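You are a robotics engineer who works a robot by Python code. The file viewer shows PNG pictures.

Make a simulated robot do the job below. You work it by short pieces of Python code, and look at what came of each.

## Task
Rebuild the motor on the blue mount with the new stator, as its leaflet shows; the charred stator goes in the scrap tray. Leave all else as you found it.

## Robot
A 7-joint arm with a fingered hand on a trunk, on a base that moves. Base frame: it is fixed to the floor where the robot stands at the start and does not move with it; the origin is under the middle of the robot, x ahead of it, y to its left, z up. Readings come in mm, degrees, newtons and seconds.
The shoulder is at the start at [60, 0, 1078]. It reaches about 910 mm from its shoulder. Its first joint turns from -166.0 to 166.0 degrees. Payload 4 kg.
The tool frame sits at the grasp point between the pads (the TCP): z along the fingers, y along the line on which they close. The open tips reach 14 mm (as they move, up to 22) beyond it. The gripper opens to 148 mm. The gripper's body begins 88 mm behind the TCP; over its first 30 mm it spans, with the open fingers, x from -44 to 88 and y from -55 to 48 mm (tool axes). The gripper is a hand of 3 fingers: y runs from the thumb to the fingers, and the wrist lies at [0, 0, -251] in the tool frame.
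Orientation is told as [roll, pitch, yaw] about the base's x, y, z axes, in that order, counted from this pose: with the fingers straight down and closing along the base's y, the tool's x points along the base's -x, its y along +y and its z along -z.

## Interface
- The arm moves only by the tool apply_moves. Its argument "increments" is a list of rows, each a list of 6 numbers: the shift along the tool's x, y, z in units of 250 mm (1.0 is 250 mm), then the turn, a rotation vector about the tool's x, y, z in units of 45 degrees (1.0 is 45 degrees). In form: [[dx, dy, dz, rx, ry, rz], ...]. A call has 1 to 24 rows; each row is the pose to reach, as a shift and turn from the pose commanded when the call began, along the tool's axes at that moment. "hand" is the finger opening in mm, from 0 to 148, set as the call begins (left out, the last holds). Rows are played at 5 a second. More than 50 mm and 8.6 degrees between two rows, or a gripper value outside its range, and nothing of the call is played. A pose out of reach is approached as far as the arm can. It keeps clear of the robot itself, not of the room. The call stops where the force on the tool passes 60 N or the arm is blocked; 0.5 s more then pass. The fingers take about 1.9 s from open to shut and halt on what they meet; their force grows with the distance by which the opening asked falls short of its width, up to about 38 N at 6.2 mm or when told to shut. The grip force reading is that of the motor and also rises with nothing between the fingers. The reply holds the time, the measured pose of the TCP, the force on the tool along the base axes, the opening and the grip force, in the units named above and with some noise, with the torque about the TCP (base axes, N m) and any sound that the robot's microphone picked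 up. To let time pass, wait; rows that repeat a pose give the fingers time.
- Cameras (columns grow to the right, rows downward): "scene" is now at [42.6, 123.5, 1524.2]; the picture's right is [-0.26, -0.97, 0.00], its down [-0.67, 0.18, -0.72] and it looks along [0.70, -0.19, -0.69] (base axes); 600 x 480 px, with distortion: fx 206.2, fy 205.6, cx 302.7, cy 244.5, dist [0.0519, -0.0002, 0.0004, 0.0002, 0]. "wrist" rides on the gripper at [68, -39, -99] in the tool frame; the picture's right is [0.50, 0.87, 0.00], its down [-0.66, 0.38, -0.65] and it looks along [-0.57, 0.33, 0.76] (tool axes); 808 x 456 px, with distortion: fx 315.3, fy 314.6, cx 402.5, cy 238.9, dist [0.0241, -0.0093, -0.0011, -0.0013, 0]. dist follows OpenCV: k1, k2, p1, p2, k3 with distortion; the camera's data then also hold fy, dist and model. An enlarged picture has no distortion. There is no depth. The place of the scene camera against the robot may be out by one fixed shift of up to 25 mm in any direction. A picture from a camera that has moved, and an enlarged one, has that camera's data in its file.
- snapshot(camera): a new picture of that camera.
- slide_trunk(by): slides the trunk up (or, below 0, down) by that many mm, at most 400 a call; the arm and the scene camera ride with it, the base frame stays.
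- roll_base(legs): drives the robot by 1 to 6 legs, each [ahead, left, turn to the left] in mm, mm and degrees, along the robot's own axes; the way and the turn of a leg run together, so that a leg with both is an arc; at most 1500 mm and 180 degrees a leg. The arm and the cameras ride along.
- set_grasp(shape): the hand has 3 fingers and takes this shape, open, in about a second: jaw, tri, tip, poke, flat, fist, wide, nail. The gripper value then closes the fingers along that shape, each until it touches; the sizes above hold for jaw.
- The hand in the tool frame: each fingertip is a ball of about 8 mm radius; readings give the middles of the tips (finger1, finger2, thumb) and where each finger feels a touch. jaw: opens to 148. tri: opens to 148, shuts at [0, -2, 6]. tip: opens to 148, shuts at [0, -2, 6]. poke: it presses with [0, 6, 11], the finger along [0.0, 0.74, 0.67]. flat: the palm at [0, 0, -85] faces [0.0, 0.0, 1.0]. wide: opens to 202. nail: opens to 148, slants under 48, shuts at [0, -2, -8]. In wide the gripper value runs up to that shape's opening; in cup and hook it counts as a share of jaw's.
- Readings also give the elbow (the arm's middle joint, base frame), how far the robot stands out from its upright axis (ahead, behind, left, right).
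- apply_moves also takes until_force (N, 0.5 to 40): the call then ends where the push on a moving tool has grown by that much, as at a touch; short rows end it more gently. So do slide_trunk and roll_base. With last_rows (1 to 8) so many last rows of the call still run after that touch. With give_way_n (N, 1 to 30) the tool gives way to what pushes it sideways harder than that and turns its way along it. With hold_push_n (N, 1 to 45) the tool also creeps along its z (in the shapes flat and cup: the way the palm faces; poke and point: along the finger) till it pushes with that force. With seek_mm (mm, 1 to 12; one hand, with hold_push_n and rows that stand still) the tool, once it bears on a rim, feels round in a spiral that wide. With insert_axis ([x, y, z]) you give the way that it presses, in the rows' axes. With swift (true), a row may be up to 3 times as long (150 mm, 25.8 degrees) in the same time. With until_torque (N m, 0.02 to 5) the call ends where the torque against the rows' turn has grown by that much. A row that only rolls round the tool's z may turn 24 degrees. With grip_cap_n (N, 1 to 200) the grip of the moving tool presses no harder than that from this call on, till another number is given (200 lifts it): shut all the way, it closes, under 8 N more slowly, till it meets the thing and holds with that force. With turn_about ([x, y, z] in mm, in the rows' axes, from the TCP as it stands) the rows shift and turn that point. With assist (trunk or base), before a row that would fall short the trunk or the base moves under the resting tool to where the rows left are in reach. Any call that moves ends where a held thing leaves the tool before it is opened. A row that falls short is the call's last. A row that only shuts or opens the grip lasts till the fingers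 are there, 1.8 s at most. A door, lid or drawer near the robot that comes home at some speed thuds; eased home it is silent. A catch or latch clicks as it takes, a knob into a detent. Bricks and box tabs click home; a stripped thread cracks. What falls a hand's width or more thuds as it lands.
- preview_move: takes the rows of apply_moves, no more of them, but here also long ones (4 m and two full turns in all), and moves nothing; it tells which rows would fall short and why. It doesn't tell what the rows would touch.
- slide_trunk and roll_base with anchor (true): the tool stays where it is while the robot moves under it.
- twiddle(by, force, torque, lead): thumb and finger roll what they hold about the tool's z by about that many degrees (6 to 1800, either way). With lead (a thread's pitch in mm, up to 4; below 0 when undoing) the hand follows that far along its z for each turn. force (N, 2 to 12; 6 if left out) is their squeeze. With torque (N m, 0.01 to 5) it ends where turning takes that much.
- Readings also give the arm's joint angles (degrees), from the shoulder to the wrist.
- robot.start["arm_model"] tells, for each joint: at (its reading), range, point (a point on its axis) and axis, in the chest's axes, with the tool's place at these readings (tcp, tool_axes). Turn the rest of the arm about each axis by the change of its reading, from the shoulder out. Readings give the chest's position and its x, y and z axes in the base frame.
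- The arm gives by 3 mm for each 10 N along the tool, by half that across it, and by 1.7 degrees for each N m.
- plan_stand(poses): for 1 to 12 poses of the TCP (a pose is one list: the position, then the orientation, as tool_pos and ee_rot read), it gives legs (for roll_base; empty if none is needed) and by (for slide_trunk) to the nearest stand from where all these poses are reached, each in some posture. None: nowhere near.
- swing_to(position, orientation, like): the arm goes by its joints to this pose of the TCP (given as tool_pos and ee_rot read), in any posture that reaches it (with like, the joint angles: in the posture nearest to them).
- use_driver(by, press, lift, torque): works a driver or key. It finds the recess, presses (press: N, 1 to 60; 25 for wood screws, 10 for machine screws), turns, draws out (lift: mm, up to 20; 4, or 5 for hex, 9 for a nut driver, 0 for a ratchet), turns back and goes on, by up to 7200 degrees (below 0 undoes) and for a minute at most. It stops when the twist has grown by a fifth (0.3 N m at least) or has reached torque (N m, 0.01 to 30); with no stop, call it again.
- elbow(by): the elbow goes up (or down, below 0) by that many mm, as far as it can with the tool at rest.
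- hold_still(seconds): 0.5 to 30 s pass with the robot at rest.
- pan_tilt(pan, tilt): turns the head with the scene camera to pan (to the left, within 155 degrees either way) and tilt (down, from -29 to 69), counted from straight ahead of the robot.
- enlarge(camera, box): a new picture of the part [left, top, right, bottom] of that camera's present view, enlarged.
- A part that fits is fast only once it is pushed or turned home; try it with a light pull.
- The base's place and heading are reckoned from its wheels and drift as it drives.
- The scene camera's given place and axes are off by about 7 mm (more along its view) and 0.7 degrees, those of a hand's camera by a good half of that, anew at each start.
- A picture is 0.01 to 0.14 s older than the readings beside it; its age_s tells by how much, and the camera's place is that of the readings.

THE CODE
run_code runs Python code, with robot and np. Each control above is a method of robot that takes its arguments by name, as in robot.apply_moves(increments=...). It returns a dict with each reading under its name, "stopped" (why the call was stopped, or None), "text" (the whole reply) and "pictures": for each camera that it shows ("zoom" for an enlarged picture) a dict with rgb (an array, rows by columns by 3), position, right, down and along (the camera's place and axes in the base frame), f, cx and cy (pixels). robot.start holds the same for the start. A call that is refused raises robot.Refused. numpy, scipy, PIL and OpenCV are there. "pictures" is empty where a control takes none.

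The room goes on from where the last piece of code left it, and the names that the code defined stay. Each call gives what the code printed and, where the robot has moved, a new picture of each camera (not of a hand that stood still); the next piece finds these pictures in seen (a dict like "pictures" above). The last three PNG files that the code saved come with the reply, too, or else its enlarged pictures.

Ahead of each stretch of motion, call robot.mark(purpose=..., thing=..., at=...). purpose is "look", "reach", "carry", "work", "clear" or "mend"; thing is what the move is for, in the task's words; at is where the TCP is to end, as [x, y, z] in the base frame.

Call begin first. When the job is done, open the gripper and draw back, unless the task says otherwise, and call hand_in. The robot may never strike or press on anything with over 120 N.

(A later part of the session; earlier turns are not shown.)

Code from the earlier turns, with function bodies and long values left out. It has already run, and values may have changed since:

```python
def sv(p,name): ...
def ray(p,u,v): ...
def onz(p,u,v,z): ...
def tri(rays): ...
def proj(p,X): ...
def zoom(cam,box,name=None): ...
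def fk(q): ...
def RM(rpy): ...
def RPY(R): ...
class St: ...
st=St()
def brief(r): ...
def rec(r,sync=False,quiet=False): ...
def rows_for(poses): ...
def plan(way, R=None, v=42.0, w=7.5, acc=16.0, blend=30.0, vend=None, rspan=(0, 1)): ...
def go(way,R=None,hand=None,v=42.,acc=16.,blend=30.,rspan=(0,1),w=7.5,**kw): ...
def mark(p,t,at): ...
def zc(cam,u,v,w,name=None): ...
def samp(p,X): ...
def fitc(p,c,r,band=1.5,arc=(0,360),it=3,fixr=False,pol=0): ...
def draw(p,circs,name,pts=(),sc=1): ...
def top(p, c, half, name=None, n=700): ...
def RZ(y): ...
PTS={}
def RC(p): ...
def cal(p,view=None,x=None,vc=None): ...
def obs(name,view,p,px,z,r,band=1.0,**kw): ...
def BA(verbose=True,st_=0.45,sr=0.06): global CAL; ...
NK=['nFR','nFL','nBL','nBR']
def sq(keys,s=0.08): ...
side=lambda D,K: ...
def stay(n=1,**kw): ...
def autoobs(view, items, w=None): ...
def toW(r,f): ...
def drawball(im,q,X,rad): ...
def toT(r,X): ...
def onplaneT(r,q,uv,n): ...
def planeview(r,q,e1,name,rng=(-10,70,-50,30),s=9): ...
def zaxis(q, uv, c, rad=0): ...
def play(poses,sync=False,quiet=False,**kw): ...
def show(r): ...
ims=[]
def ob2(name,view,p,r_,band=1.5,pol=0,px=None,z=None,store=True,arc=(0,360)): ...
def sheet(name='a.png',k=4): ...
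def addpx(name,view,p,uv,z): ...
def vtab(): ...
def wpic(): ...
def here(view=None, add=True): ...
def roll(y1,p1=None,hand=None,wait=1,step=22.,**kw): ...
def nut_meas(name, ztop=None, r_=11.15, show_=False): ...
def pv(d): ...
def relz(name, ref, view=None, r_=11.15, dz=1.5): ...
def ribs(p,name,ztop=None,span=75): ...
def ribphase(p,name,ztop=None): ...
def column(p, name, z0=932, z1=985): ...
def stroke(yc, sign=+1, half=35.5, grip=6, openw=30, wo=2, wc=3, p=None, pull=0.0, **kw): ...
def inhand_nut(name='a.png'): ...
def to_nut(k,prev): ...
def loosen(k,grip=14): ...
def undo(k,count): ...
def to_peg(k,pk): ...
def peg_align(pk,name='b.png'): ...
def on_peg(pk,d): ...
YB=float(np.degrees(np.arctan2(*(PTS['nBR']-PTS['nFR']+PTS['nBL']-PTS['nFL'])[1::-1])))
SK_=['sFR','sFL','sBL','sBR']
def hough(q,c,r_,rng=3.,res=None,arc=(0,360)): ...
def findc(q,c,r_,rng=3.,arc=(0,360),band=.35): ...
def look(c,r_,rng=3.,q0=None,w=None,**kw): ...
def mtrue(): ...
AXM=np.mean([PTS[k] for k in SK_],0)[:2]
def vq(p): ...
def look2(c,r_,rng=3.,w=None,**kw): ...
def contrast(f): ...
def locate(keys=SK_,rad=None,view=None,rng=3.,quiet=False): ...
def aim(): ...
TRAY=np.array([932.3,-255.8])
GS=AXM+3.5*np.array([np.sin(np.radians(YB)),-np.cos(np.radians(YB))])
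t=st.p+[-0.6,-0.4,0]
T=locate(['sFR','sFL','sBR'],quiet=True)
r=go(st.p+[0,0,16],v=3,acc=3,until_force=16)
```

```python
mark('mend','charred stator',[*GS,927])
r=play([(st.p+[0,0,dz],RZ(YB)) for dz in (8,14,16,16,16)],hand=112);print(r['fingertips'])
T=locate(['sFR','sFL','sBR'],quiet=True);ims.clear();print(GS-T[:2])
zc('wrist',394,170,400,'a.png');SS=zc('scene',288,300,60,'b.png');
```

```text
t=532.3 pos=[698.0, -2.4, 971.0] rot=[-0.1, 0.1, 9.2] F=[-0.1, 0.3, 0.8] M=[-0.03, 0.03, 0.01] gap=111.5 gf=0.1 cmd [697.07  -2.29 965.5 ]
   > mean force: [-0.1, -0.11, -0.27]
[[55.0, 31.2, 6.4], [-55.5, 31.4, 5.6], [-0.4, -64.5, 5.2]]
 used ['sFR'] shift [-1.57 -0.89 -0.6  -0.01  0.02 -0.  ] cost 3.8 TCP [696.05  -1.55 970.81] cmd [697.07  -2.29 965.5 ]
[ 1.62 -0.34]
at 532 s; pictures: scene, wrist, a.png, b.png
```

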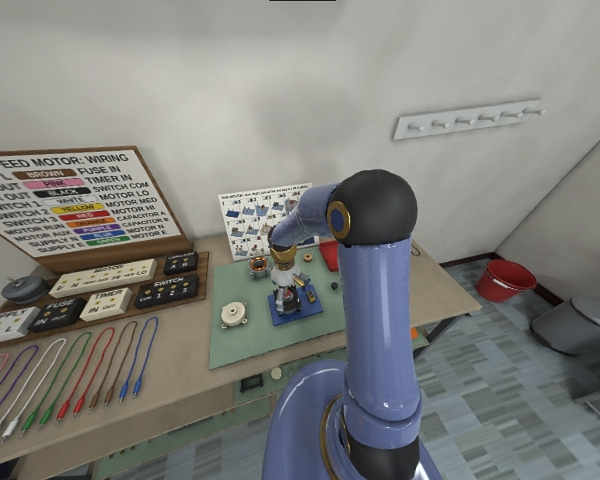

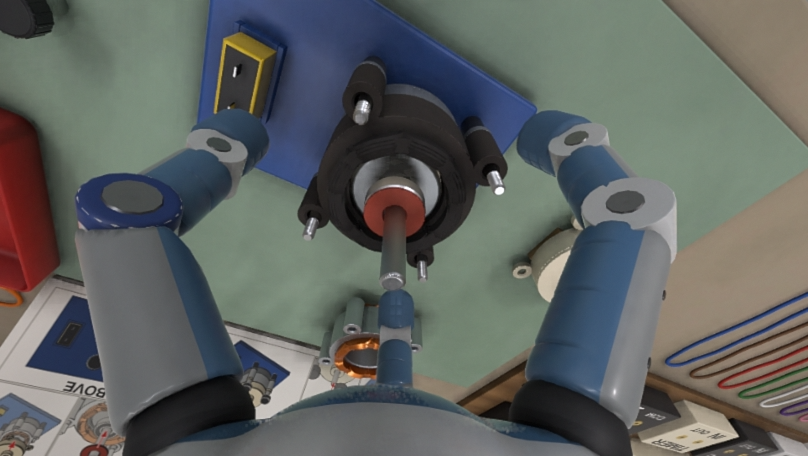

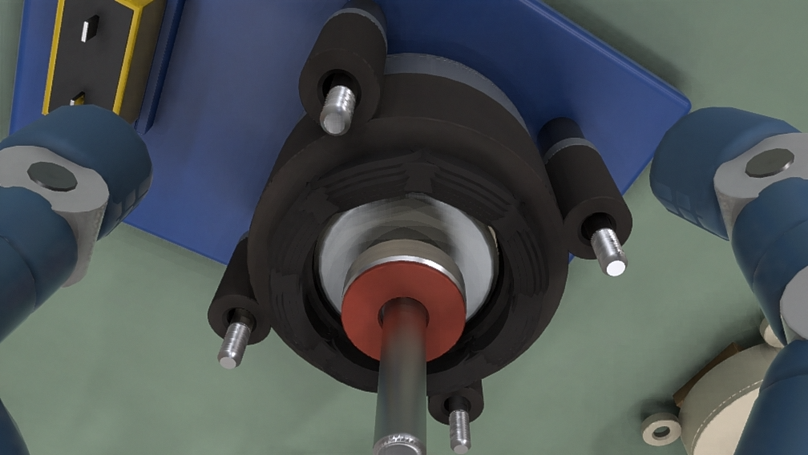

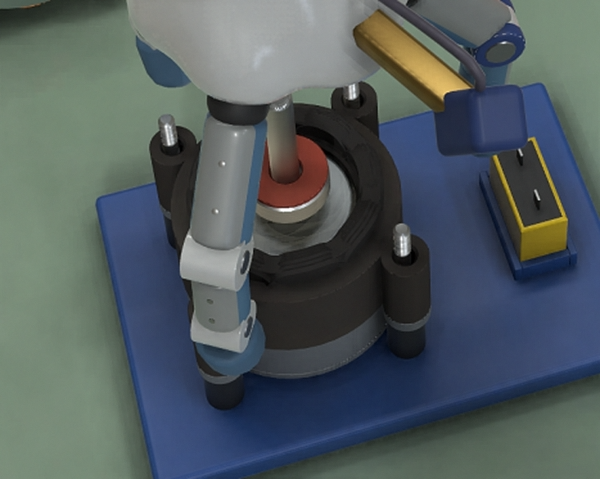

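```python
GS=AXM+4.3*np.array([np.sin(np.radians(YB)),-np.cos(np.radians(YB))])
st.p=np.r_[T[:2]+[0.5,-0.3],971.]
r=go([[*GS,958],[*GS,927]],v=5,acc=5,until_force=4,blend=3)
T=locate(['sFR','sFL','sBR'],quiet=True);ims.clear();print(GS-T[:2])
```

```text
t=534.7 pos=[699.2, -1.9, 928.4] rot=[-0.1, 0.1, 9.3] F=[1.2, 0.6, -0.5] M=[0.0, -0.04, 0.0] gap=112.2 gf=0.1 cmd [697.8   -2.68 927.  ]
 used ['sFR'] shift [-0.66  0.5  -0.22  0.    0.01  0.  ] cost 0.8 TCP [699.08  -1.94 928.19] cmd [697.8   -2.68 927.  ]
[-1.28 -0.74]
at 535 s; pictures: scene, wrist, 661_zoom.png, 662_zoom.png, 663_zoom.png
```

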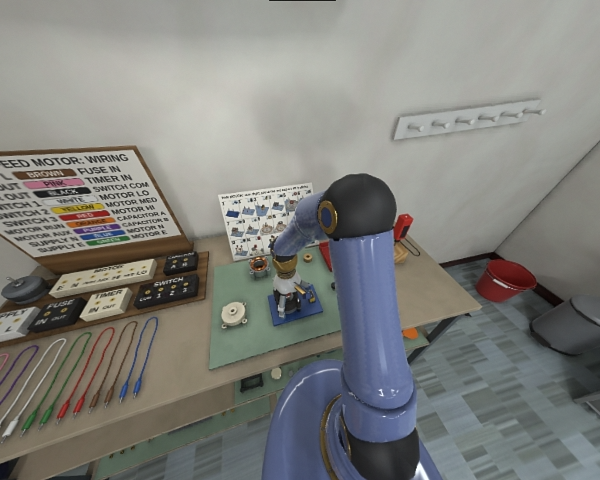

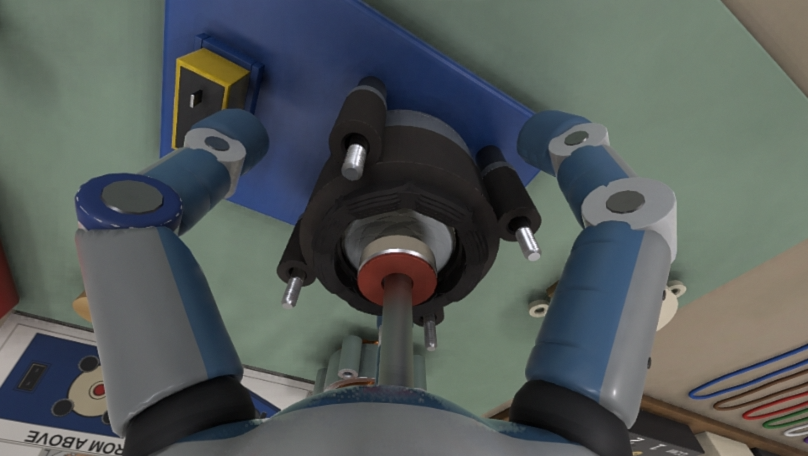

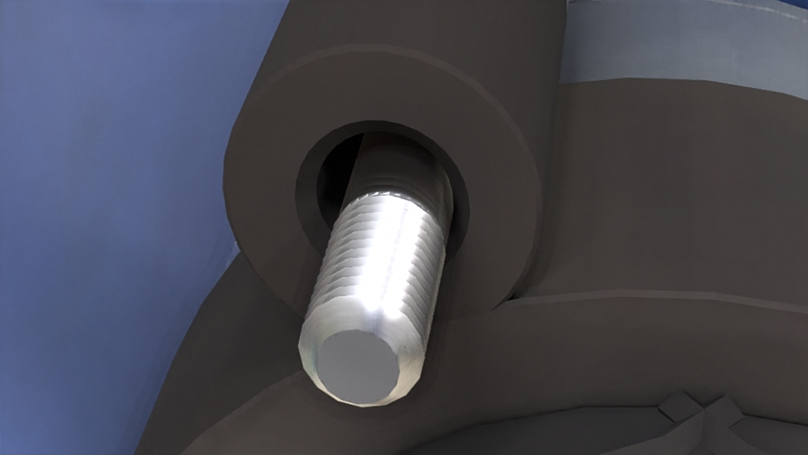

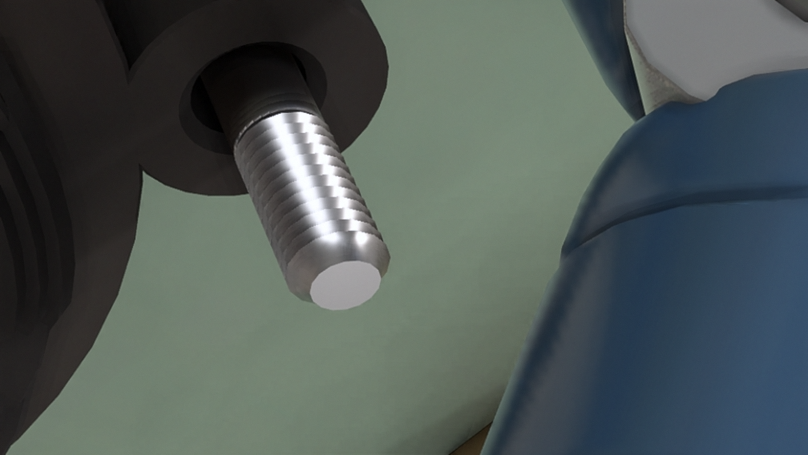

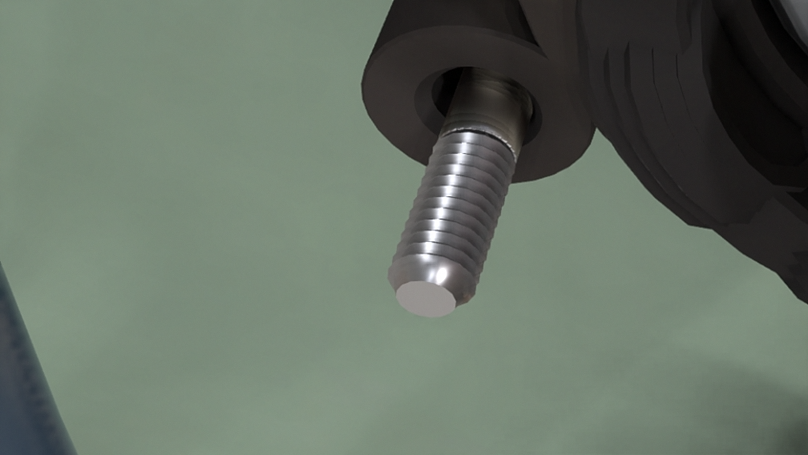

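```python
def studs(keys=SK_,rng=6.,q0=None):
    q0=q0 or cal(wpic());out={}
    for k in keys:
        f=look(PTS[k],1.96,rng,q0=q0)
        if f is None: continue
        ct=contrast(f);ok=f['inl']>85 and abs(f['r']-1.96)<.12 and ct>14
        print(' ',k,f['c'],(f['c']-PTS[k])[:2],'r %.2f'%f['r'],f['inl'],'ct %.0f'%ct,ok)
        if ok: out[k]=f['c']
    return out
def rigid(A,B):
    # B ~ s R A + t in the plane
    A=np.array(A)[:,:2];B=np.array(B)[:,:2];a=A-A.mean(0);b=B-B.mean(0);za=a[:,0]+1j*a[:,1];zb=b[:,0]+1j*b[:,1];m=(zb*za.conj()).sum()/(abs(za)**2).sum()
    return np.degrees(np.angle(m)),abs(m),lambda X:(lambda z:np.array([z.real,z.imag]))(m/abs(m)*((X[0]-A.mean(0)[0])+1j*(X[1]-A.mean(0)[1])))+B.mean(0),abs(zb-m*za)
S_=studs();sheet();ang,sc,fn,res=rigid([PTS[k] for k in S_],list(S_.values()));print(ang,sc,fn(AXM),res,here())
```

```text
sFR [670.03 -37.49 958.03] [ 0.79 -0.47] r 1.95 82 ct 98 False
  sFL [663.3   30.56 958.04] [4.78 1.13] r 1.94 120 ct 85 True
  sBL [728.58  43.48 958.03] [3.58 3.29] r 1.93 120 ct 60 True
  sBR [741.56 -21.81 958.03] [5.84 4.5 ] r 1.94 120 ct 31 True
2.0412898292459096 0.9885518709812675 [702.31   4.22] [0.02 0.03 0.02] [699.59  -2.3  928.41]
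at 535 s; pictures: a.png
```

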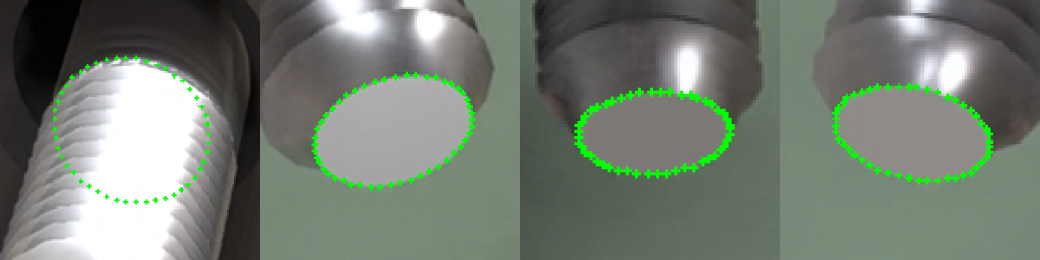

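```python
def set_mount(c,yaw):
    global AXM,YM
    AXM=np.array(c,float);YM=yaw;h=47.65
    for s_,k,a in zip(SK_,NK,(225,135,45,-45)):
        PTS[s_]=np.r_[AXM+h*np.array([np.cos(np.radians(a+yaw)),np.sin(np.radians(a+yaw))]),958.03];PTS[k]=np.r_[PTS[s_][:2],976.74]
print(np.linalg.norm(PTS['sFR'][:2]-AXM),PTS['sFR'])
set_mount([702.8,4.6],YB+2.04)
T=locate(['sFL','sBL','sBR','sFR']);ims.clear()
GS=AXM+4.3*np.array([np.sin(np.radians(YM)),-np.cos(np.radians(YM))]);print(GS-T[:2])
st.p=np.r_[T[:2],928.]
r=go([*GS,927],RZ(YM-0.15),v=3,acc=3)
T=locate(['sFL','sBL','sBR','sFR'],quiet=True);ims.clear();print(GS-T[:2])
```

```text
47.60777202624108 [669.24 -37.02 958.03]
  sFL [ 0.09 -0.54] r 1.94 120 ct 76 True
  sBL [-0.76 -0.71] r 1.94 120 ct 60 True
  sBR [-0.86  0.11] r 1.93 120 ct 34 True
  sFR [0.1  0.17] r 1.99 114 ct 73 True
 used ['sFL', 'sBL', 'sBR', 'sFR'] shift [-0.56 -0.38  0.87  0.01 -0.04 -0.04] cost 2.7 TCP [699.17  -2.81 929.29] cmd [697.8   -2.68 927.  ]
[4.46 3.19]
t=535.8 pos=[703.9, 0.5, 925.9] rot=[0.0, 0.2, 10.8] F=[0.0, -0.8, -0.7] M=[-0.03, -0.01, 0.0] gap=112.2 gf=0.1 cmd [703.63   0.38 927.  ]
 used ['sFL', 'sBL', 'sBR', 'sFR'] shift [ 0.77 -1.62  1.15 -0.06 -0.07  0.03] cost 7.4 TCP [704.08   0.17 927.61] cmd [703.63   0.38 927.  ]
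[-0.44  0.21]
at 536 s; pictures: scene, wrist, 679_zoom.png, 680_zoom.png, 681_zoom.png
```

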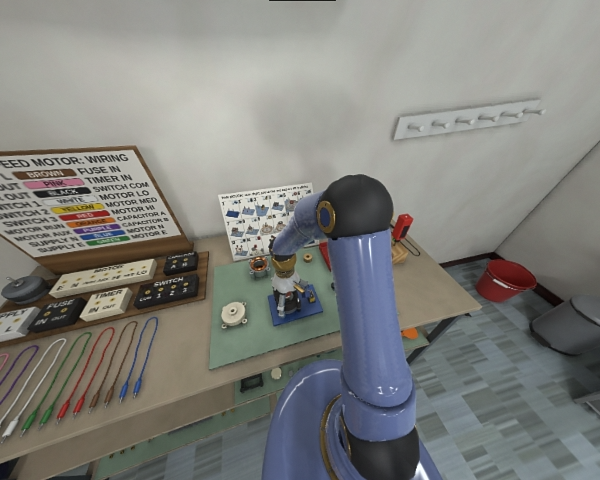

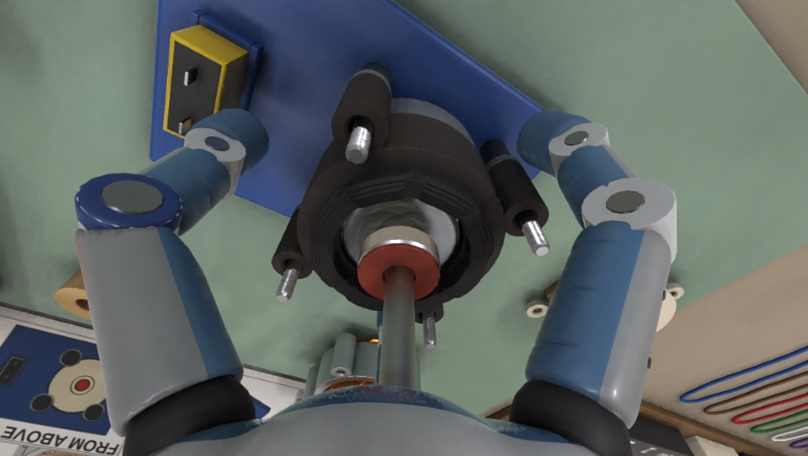

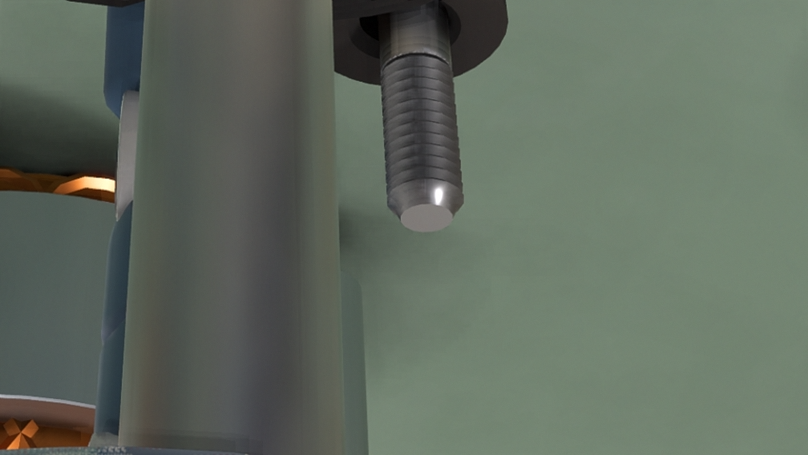

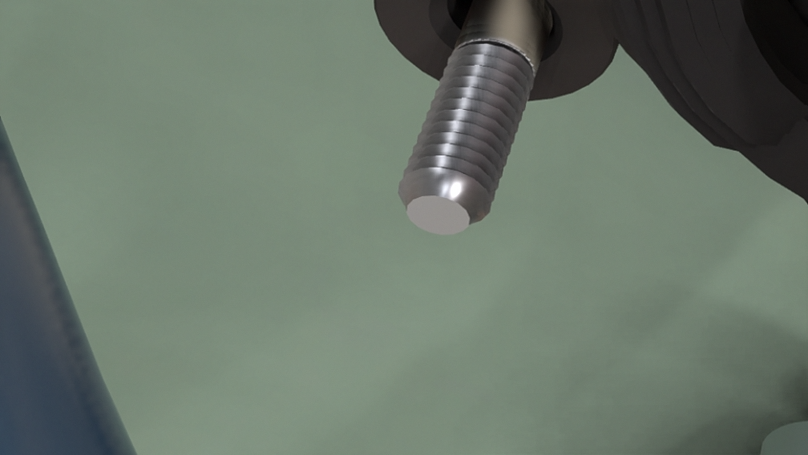

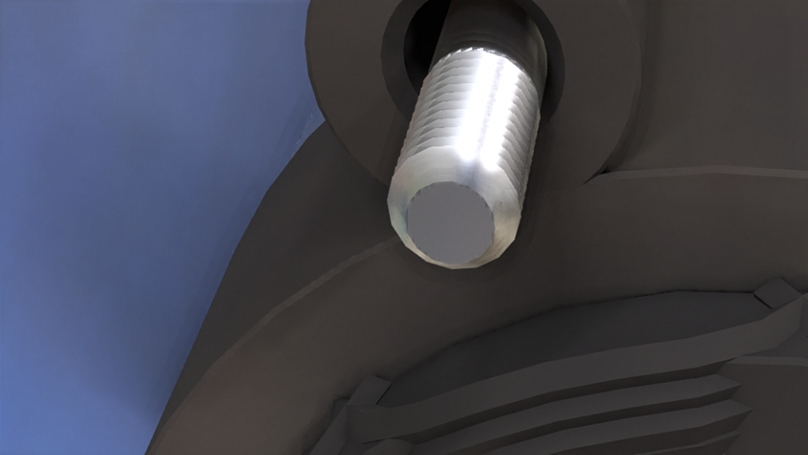

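```python
r=stay(1,hand=0,grip_cap_n=7);print(r['fingertips'])
if r['gripper_force']<4: r=stay(4);print(r['fingertips'])
zc('wrist',394,190,420,'a.png');
```

```text
t=538.1 pos=[703.8, 0.5, 925.6] rot=[0.0, 0.1, 10.8] F=[-0.8, -0.5, 0.4] M=[-0.01, -0.02, 0.03] gap=76.2 gf=6.7 cmd [703.63   0.38 927.  ]
   > mean force: [-0.08, -0.11, -0.1] | touch: [[37.4, 21.2, 5.4], [-36.5, 20.7, 5.1], [-0.5, -38.0, 6.0]]
[[41.7, 23.0, 6.1], [-42.0, 23.6, 6.8], [-0.1, -45.1, 6.0]]
at 538 s; pictures: scene, wrist, a.png
```

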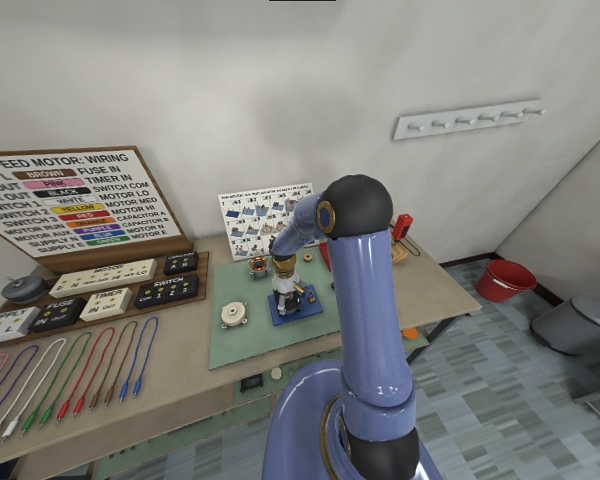

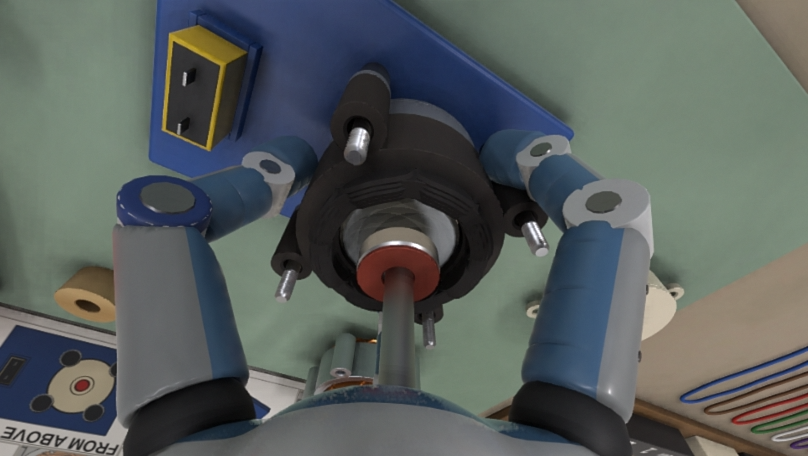

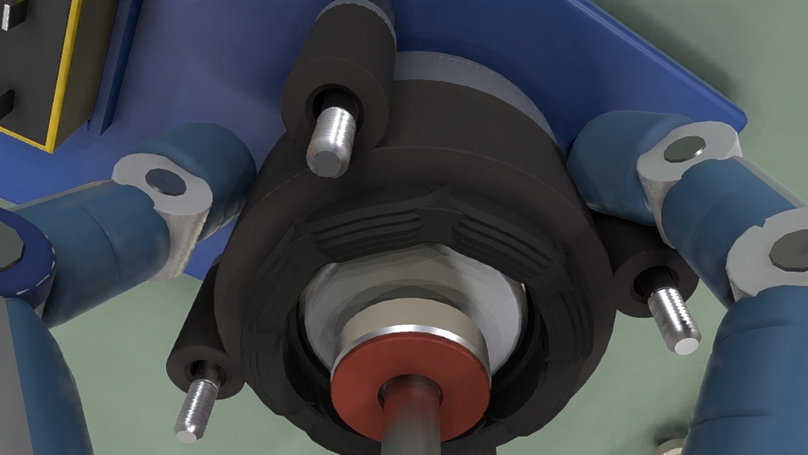

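```python
mark('carry','charred stator',[*TRAY,897])
ps=plan([st.p+[0,0,15]],v=2.5,acc=2.5);r=play(ps+[ps[-1]]*2,until_force=9);print(r['fingertips'])
zc('wrist',394,190,420,'a.png');zc('scene',288,300,60,'b.png');
```

```text
t=539.6 pos=[701.5, 1.9, 934.0] rot=[-0.3, 0.3, 10.7] F=[-2.3, -0.1, 6.4] M=[0.03, 0.0, -0.06] gap=69.3 gf=6.9 cmd [703.63   0.38 934.  ]
   > touch: [[34.2, 21.2, 4.9], [-38.8, 22.7, 6.4], [-1.1, -37.0, 5.4]] | stopped in row 5: the force on the tool changed by as much as was asked; the commanded pose now lies on the row's line, as far along as the tool got
[[36.1, 20.7, 4.6], [-40.4, 24.6, 5.6], [0.3, -39.8, 5.1]]
at 540 s; pictures: scene, wrist, a.png, b.png
```

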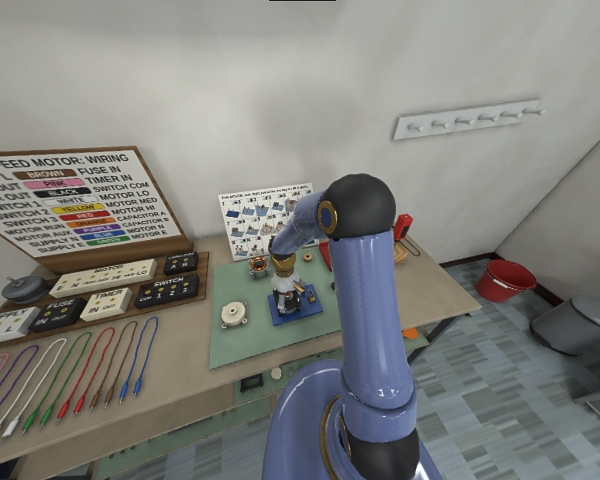

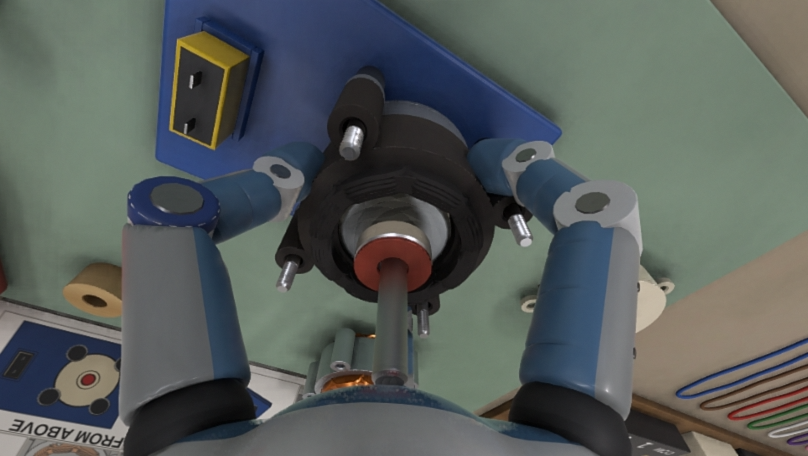

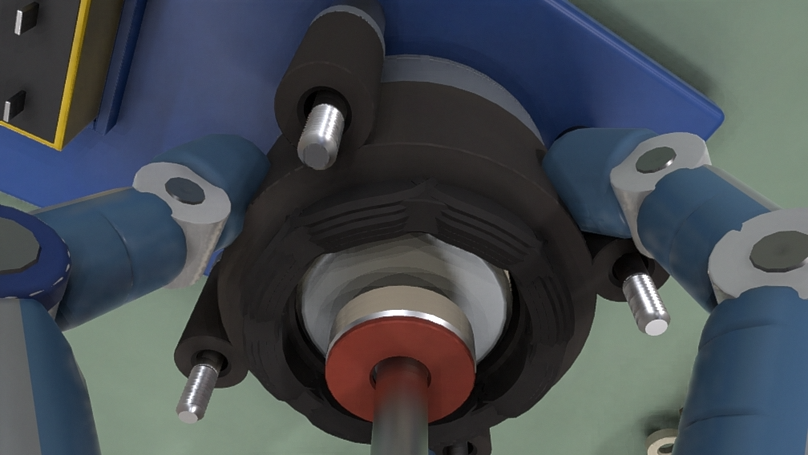

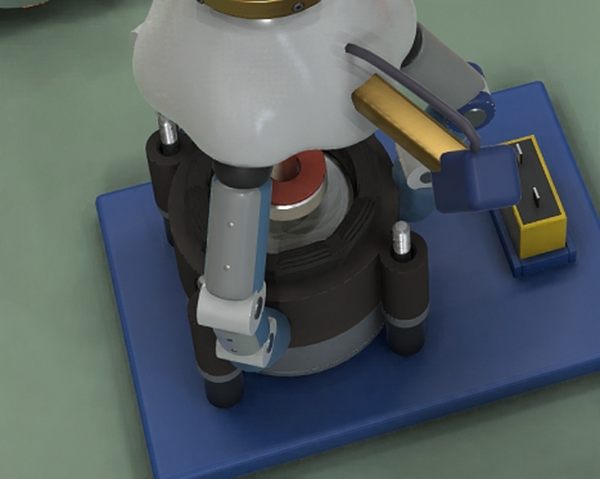

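```python
mark('mend','charred stator',[*GS,926])
r=stay(3,hand=96,quiet=True)
T=locate(['sFL','sBL','sBR','sFR'],rng=4.5);ims.clear();print(GS-T[:2])
```

```text
sFL [-0.23 -0.21] r 1.94 120 ct 134 True
  sBL [-1.02 -0.26] r 1.94 116 ct 43 True
  sBR [-0.83  0.54] r 1.94 118 ct 39 True
  sFR [0.01 0.53] r 2.02 115 ct 49 True
 used ['sFL', 'sBL', 'sBR', 'sFR'] shift [-0.31 -0.7   0.82  0.06 -0.02 -0.11] cost 6.5 TCP [700.33   1.02 934.8 ] cmd [703.63   0.38 934.  ]
[ 3.31 -0.64]
at 542 s; pictures: scene, wrist, 693_zoom.png, 694_zoom.png, 695_zoom.png
```

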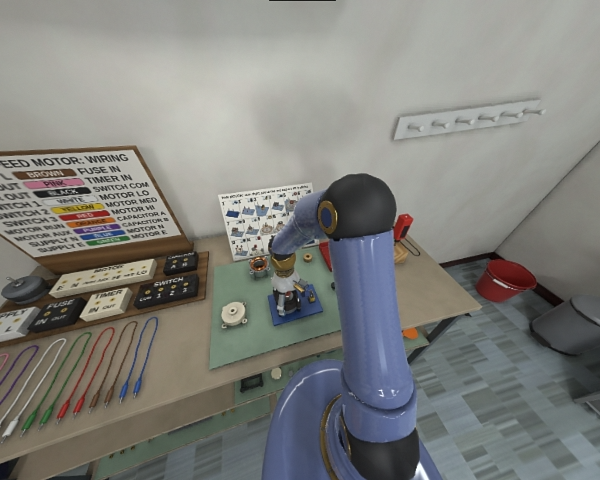

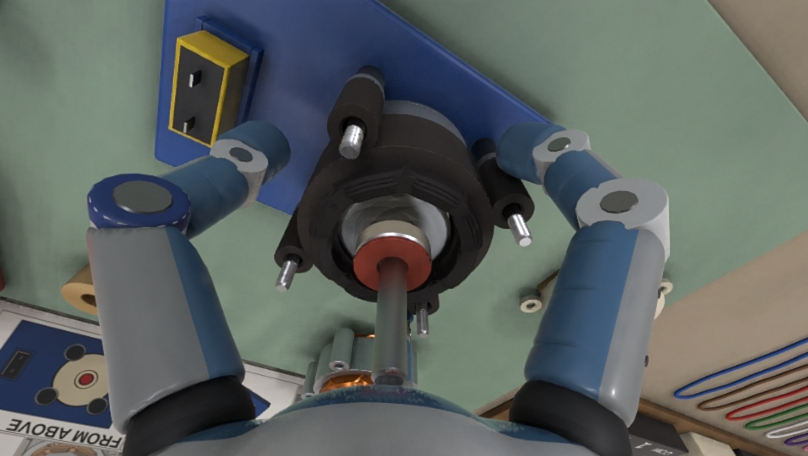

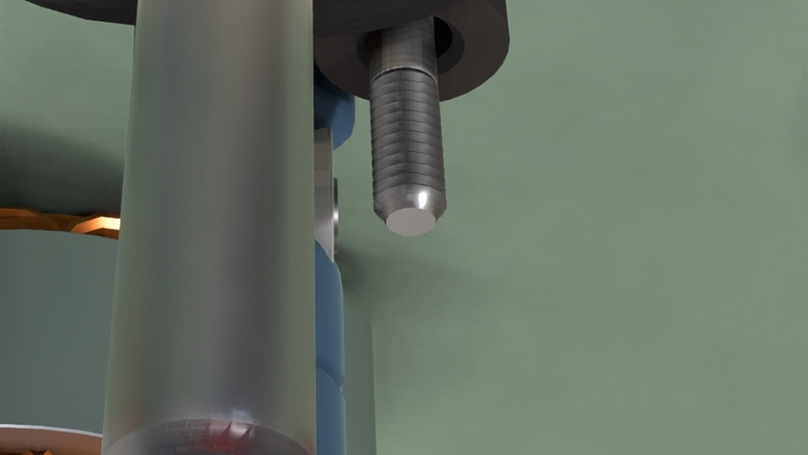

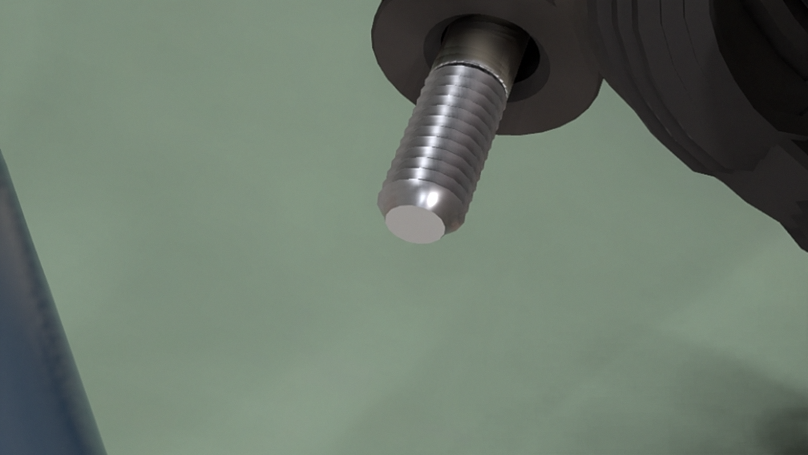

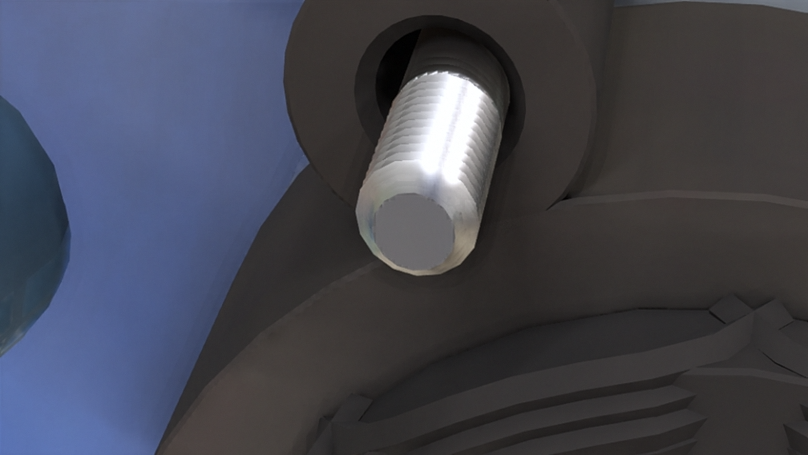

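```python
r=go(st.p+[0.8,0,-7.5],v=3,acc=3,until_force=4)
T=locate(['sFL','sBL','sBR','sFR'],quiet=True);ims.clear();print(GS-T[:2]);sv(wpic(),'a.png')
```

```text
t=543.3 pos=[704.2, 0.3, 926.0] rot=[-0.2, 0.4, 10.9] F=[0.5, -0.3, 0.4] M=[0.0, 0.0, 0.01] gap=96.3 gf=0.1 cmd [704.43   0.38 926.5 ]
 used ['sFL', 'sBL', 'sBR', 'sFR'] shift [-0.45 -0.85  2.08  0.03 -0.03 -0.06] cost 7.5 TCP [703.09   1.15 926.67] cmd [704.43   0.38 926.5 ]
[ 0.54 -0.77]
at 543 s; pictures: scene, wrist, a.png
```

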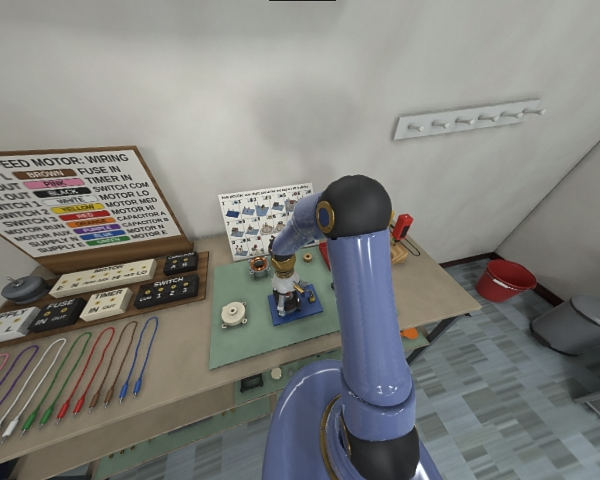

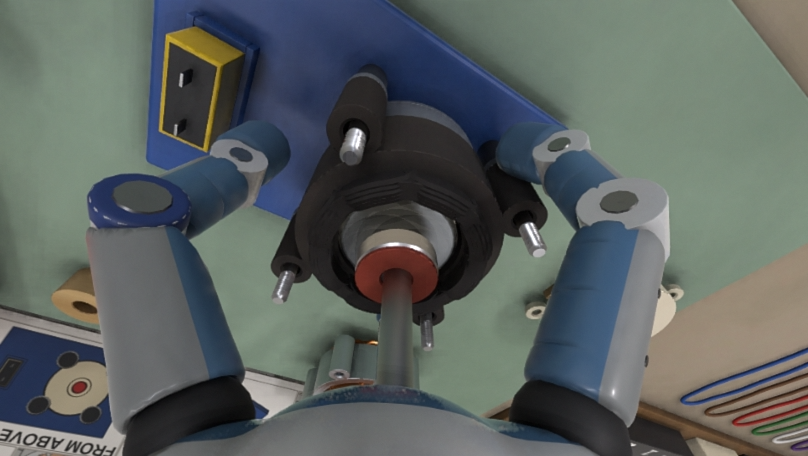

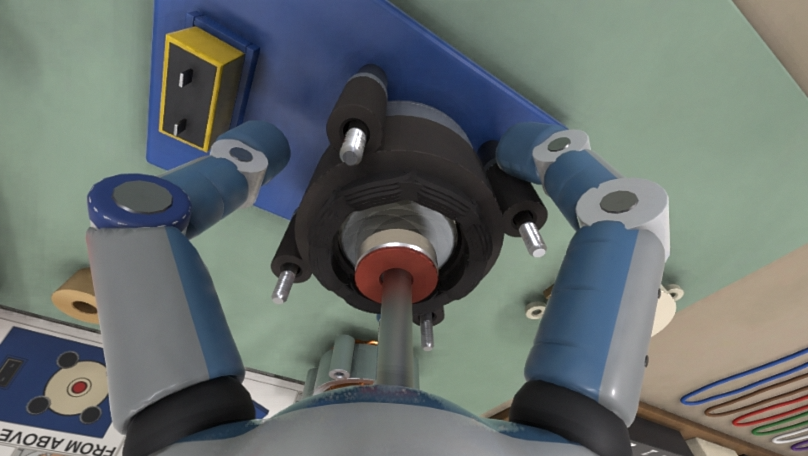

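```python
r=play([(st.p+[0.2,-0.6,0],st.R)]*5,hand=0,grip_cap_n=7);print(r['fingertips'])
mark('carry','charred stator',[*TRAY,897])
p=st.p.copy()
r=play([(p+[0,0,dz],st.R) for dz in (1,2,3,3,3,3)],hand=0,grip_cap_n=24);print(r['fingertips'])
zc('wrist',394,190,420,'a.png');
```

```text
t=545.6 pos=[703.1, 0.5, 925.0] rot=[-0.2, 0.4, 10.9] F=[-1.0, 0.3, 0.0] M=[-0.03, 0.01, 0.0] gap=73.7 gf=7.3 cmd [704.63  -0.22 926.5 ]
   > mean force: [-0.61, 0.06, 0.08] | touch: [[36.1, 21.6, 5.9], [-37.5, 21.1, 6.4], [-0.6, -36.6, 6.2]]
[[40.4, 22.8, 5.9], [-42.5, 23.2, 7.2], [0.5, -42.0, 6.4]]
t=546.8 pos=[700.5, -0.4, 929.7] rot=[0.1, 1.4, 9.9] F=[-0.7, 0.4, 6.3] M=[0.36, 0.16, -0.3] gap=68.5 gf=23.7 cmd [700.5  -0.4 929.7]
   > touch: [[31.5, 21.3, 5.0], [-41.0, 26.0, 6.8], [0.6, -35.0, 4.0]] | stops so far: 1, the hardest at 74 N | stopped in row 4: the force on the tool passed its limit at 74 N (the readings are from after the stop); the commanded pose is now the measured one
[[32.2, 22.0, 4.5], [-42.0, 26.7, 5.7], [0.5, -36.4, 3.7]]
at 547 s; hardest force stop 74 N; pictures: scene, wrist, a.png
```

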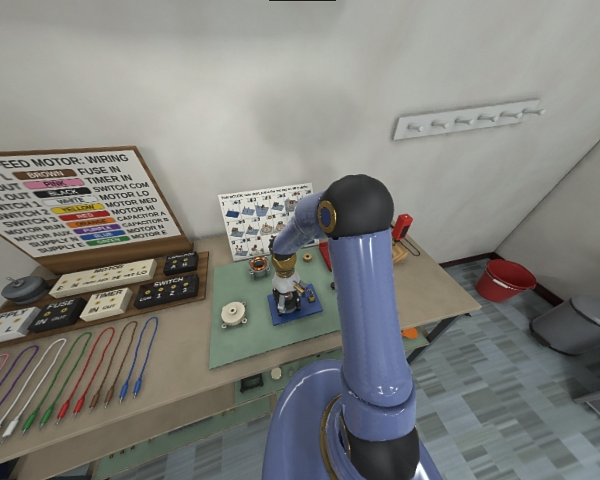

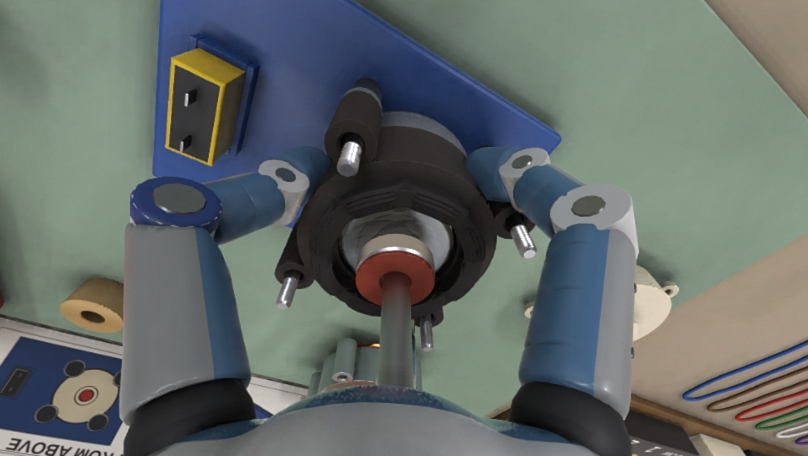

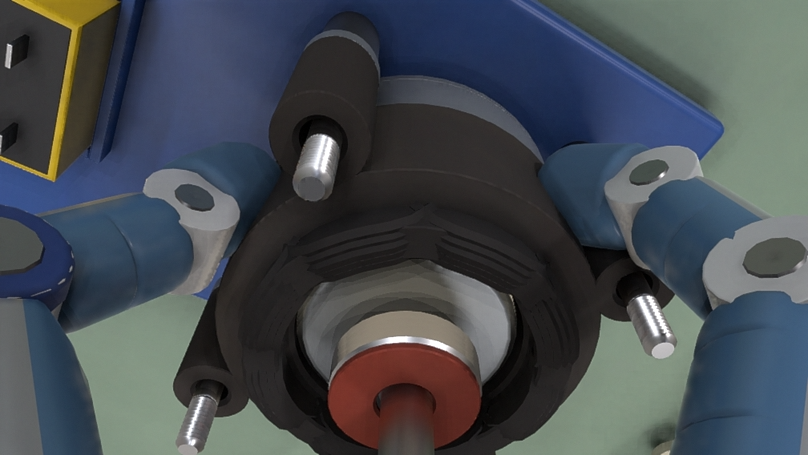

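```python
mark('mend','charred stator',[*GS,928])
r=stay(3,hand=98,grip_cap_n=7);print(r['fingertips'])
S_=studs(rng=5);ims.clear();ang,sc,fn,res=rigid([PTS[k] for k in S_],list(S_.values()));print(ang,sc,fn(AXM),res,here(),aim())
zc('wrist',394,190,420,'a.png');zc('scene',288,300,60,'b.png');
```

```text
t=548.2 pos=[700.4, -1.1, 926.4] rot=[-0.2, 0.9, 10.6] F=[0.3, 0.0, -0.3] M=[0.02, 0.01, -0.01] gap=98.3 gf=0.0 cmd [700.5  -0.4 929.7]
   > mean force: [0.18, -0.59, 5.06] | stops so far: 1, the hardest at 74 N
[[50.0, 28.3, 5.3], [-50.0, 27.9, 5.6], [-0.3, -57.2, 6.1]]
  sFR [677.64 -33.01 958.03] [1.37 1.97] r 2.01 112 ct 62 True
  sFL [664.07  32.1  958.03] [0.85 0.97] r 1.93 120 ct 81 True
  sBL [729.2   45.48 958.03] [-0.13  1.3 ] r 1.94 119 ct 56 True
  sBR [742.75 -19.62 958.03] [0.37 2.31] r 1.93 120 ct 33 True
0.5226887432480412 0.9867238285146516 [703.42   6.24] [0.06 0.07 0.06 0.05] [699.86   0.6  925.45] [700.32  -0.19 925.13]
at 548 s; pictures: scene, wrist, a.png, b.png
```

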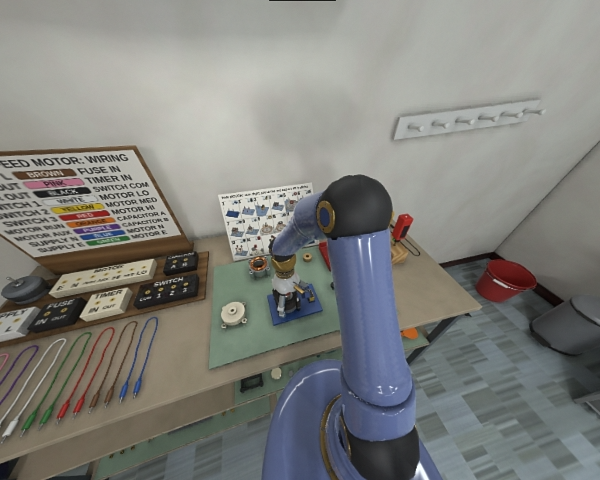

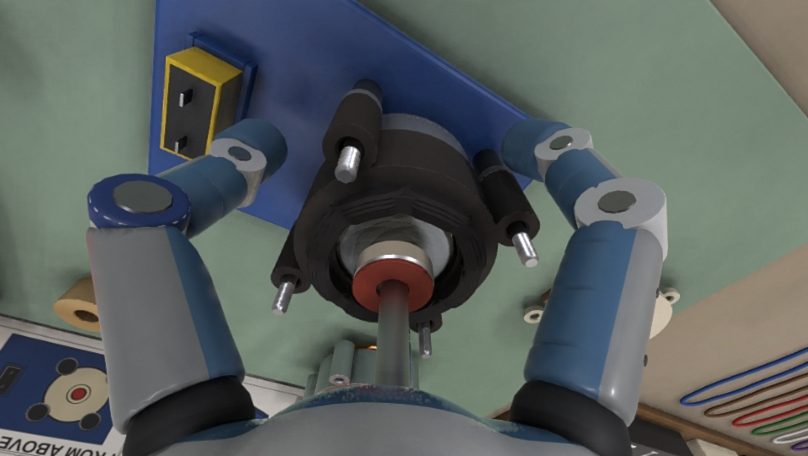

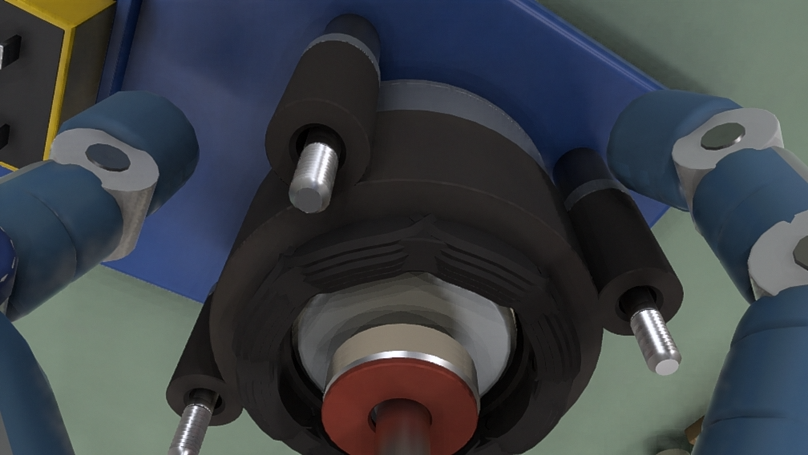

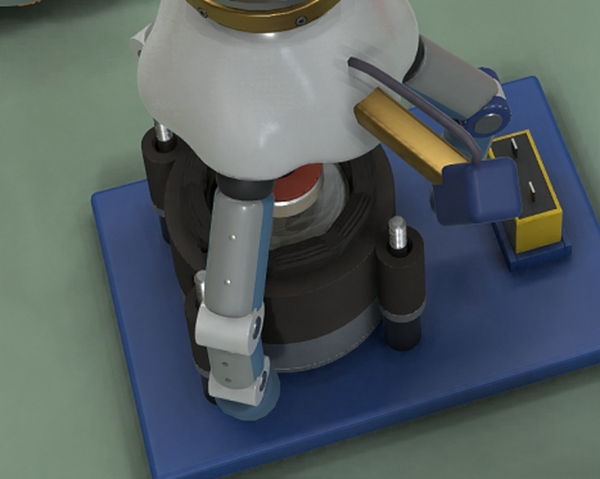

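```python
set_mount([704.0,6.0],YM+0.5)
T=locate(['sFL','sBL','sBR','sFR'],quiet=True);ims.clear()
GS=AXM+4.3*np.array([np.sin(np.radians(YM)),-np.cos(np.radians(YM))]);print(GS-T[:2])
st.p=np.r_[T[:2],926.];st.R=RM(st.last['ee_rot'])
r=go([*GS,928.5],RZ(YM-0.1),v=3,acc=3)
T=locate(['sFL','sBL','sBR','sFR'],quiet=True);ims.clear();print(GS-T[:2])
```

```text
used ['sFL', 'sBL', 'sBR', 'sFR'] shift [-0.32 -0.96  0.91  0.03 -0.02 -0.02] cost 2.6 TCP [699.37   0.21 926.04] cmd [700.5  -0.4 929.7]
[5.5  1.57]
t=549.2 pos=[706.1, -0.2, 929.4] rot=[0.1, -0.3, 11.5] F=[0.5, -0.8, 0.7] M=[0.01, -0.04, 0.02] gap=98.5 gf=0.0 cmd [704.87   1.79 928.5 ]
   > stops so far: 1, the hardest at 74 N
 used ['sFL', 'sBL', 'sBR', 'sFR'] shift [-1.08  0.2  -0.01 -0.06  0.11 -0.13] cost 14.2 TCP [705.45   1.9  928.37] cmd [704.87   1.79 928.5 ]
[-0.58 -0.11]
at 549 s; pictures: scene, wrist, 732_zoom.png, 733_zoom.png, 734_zoom.png
```

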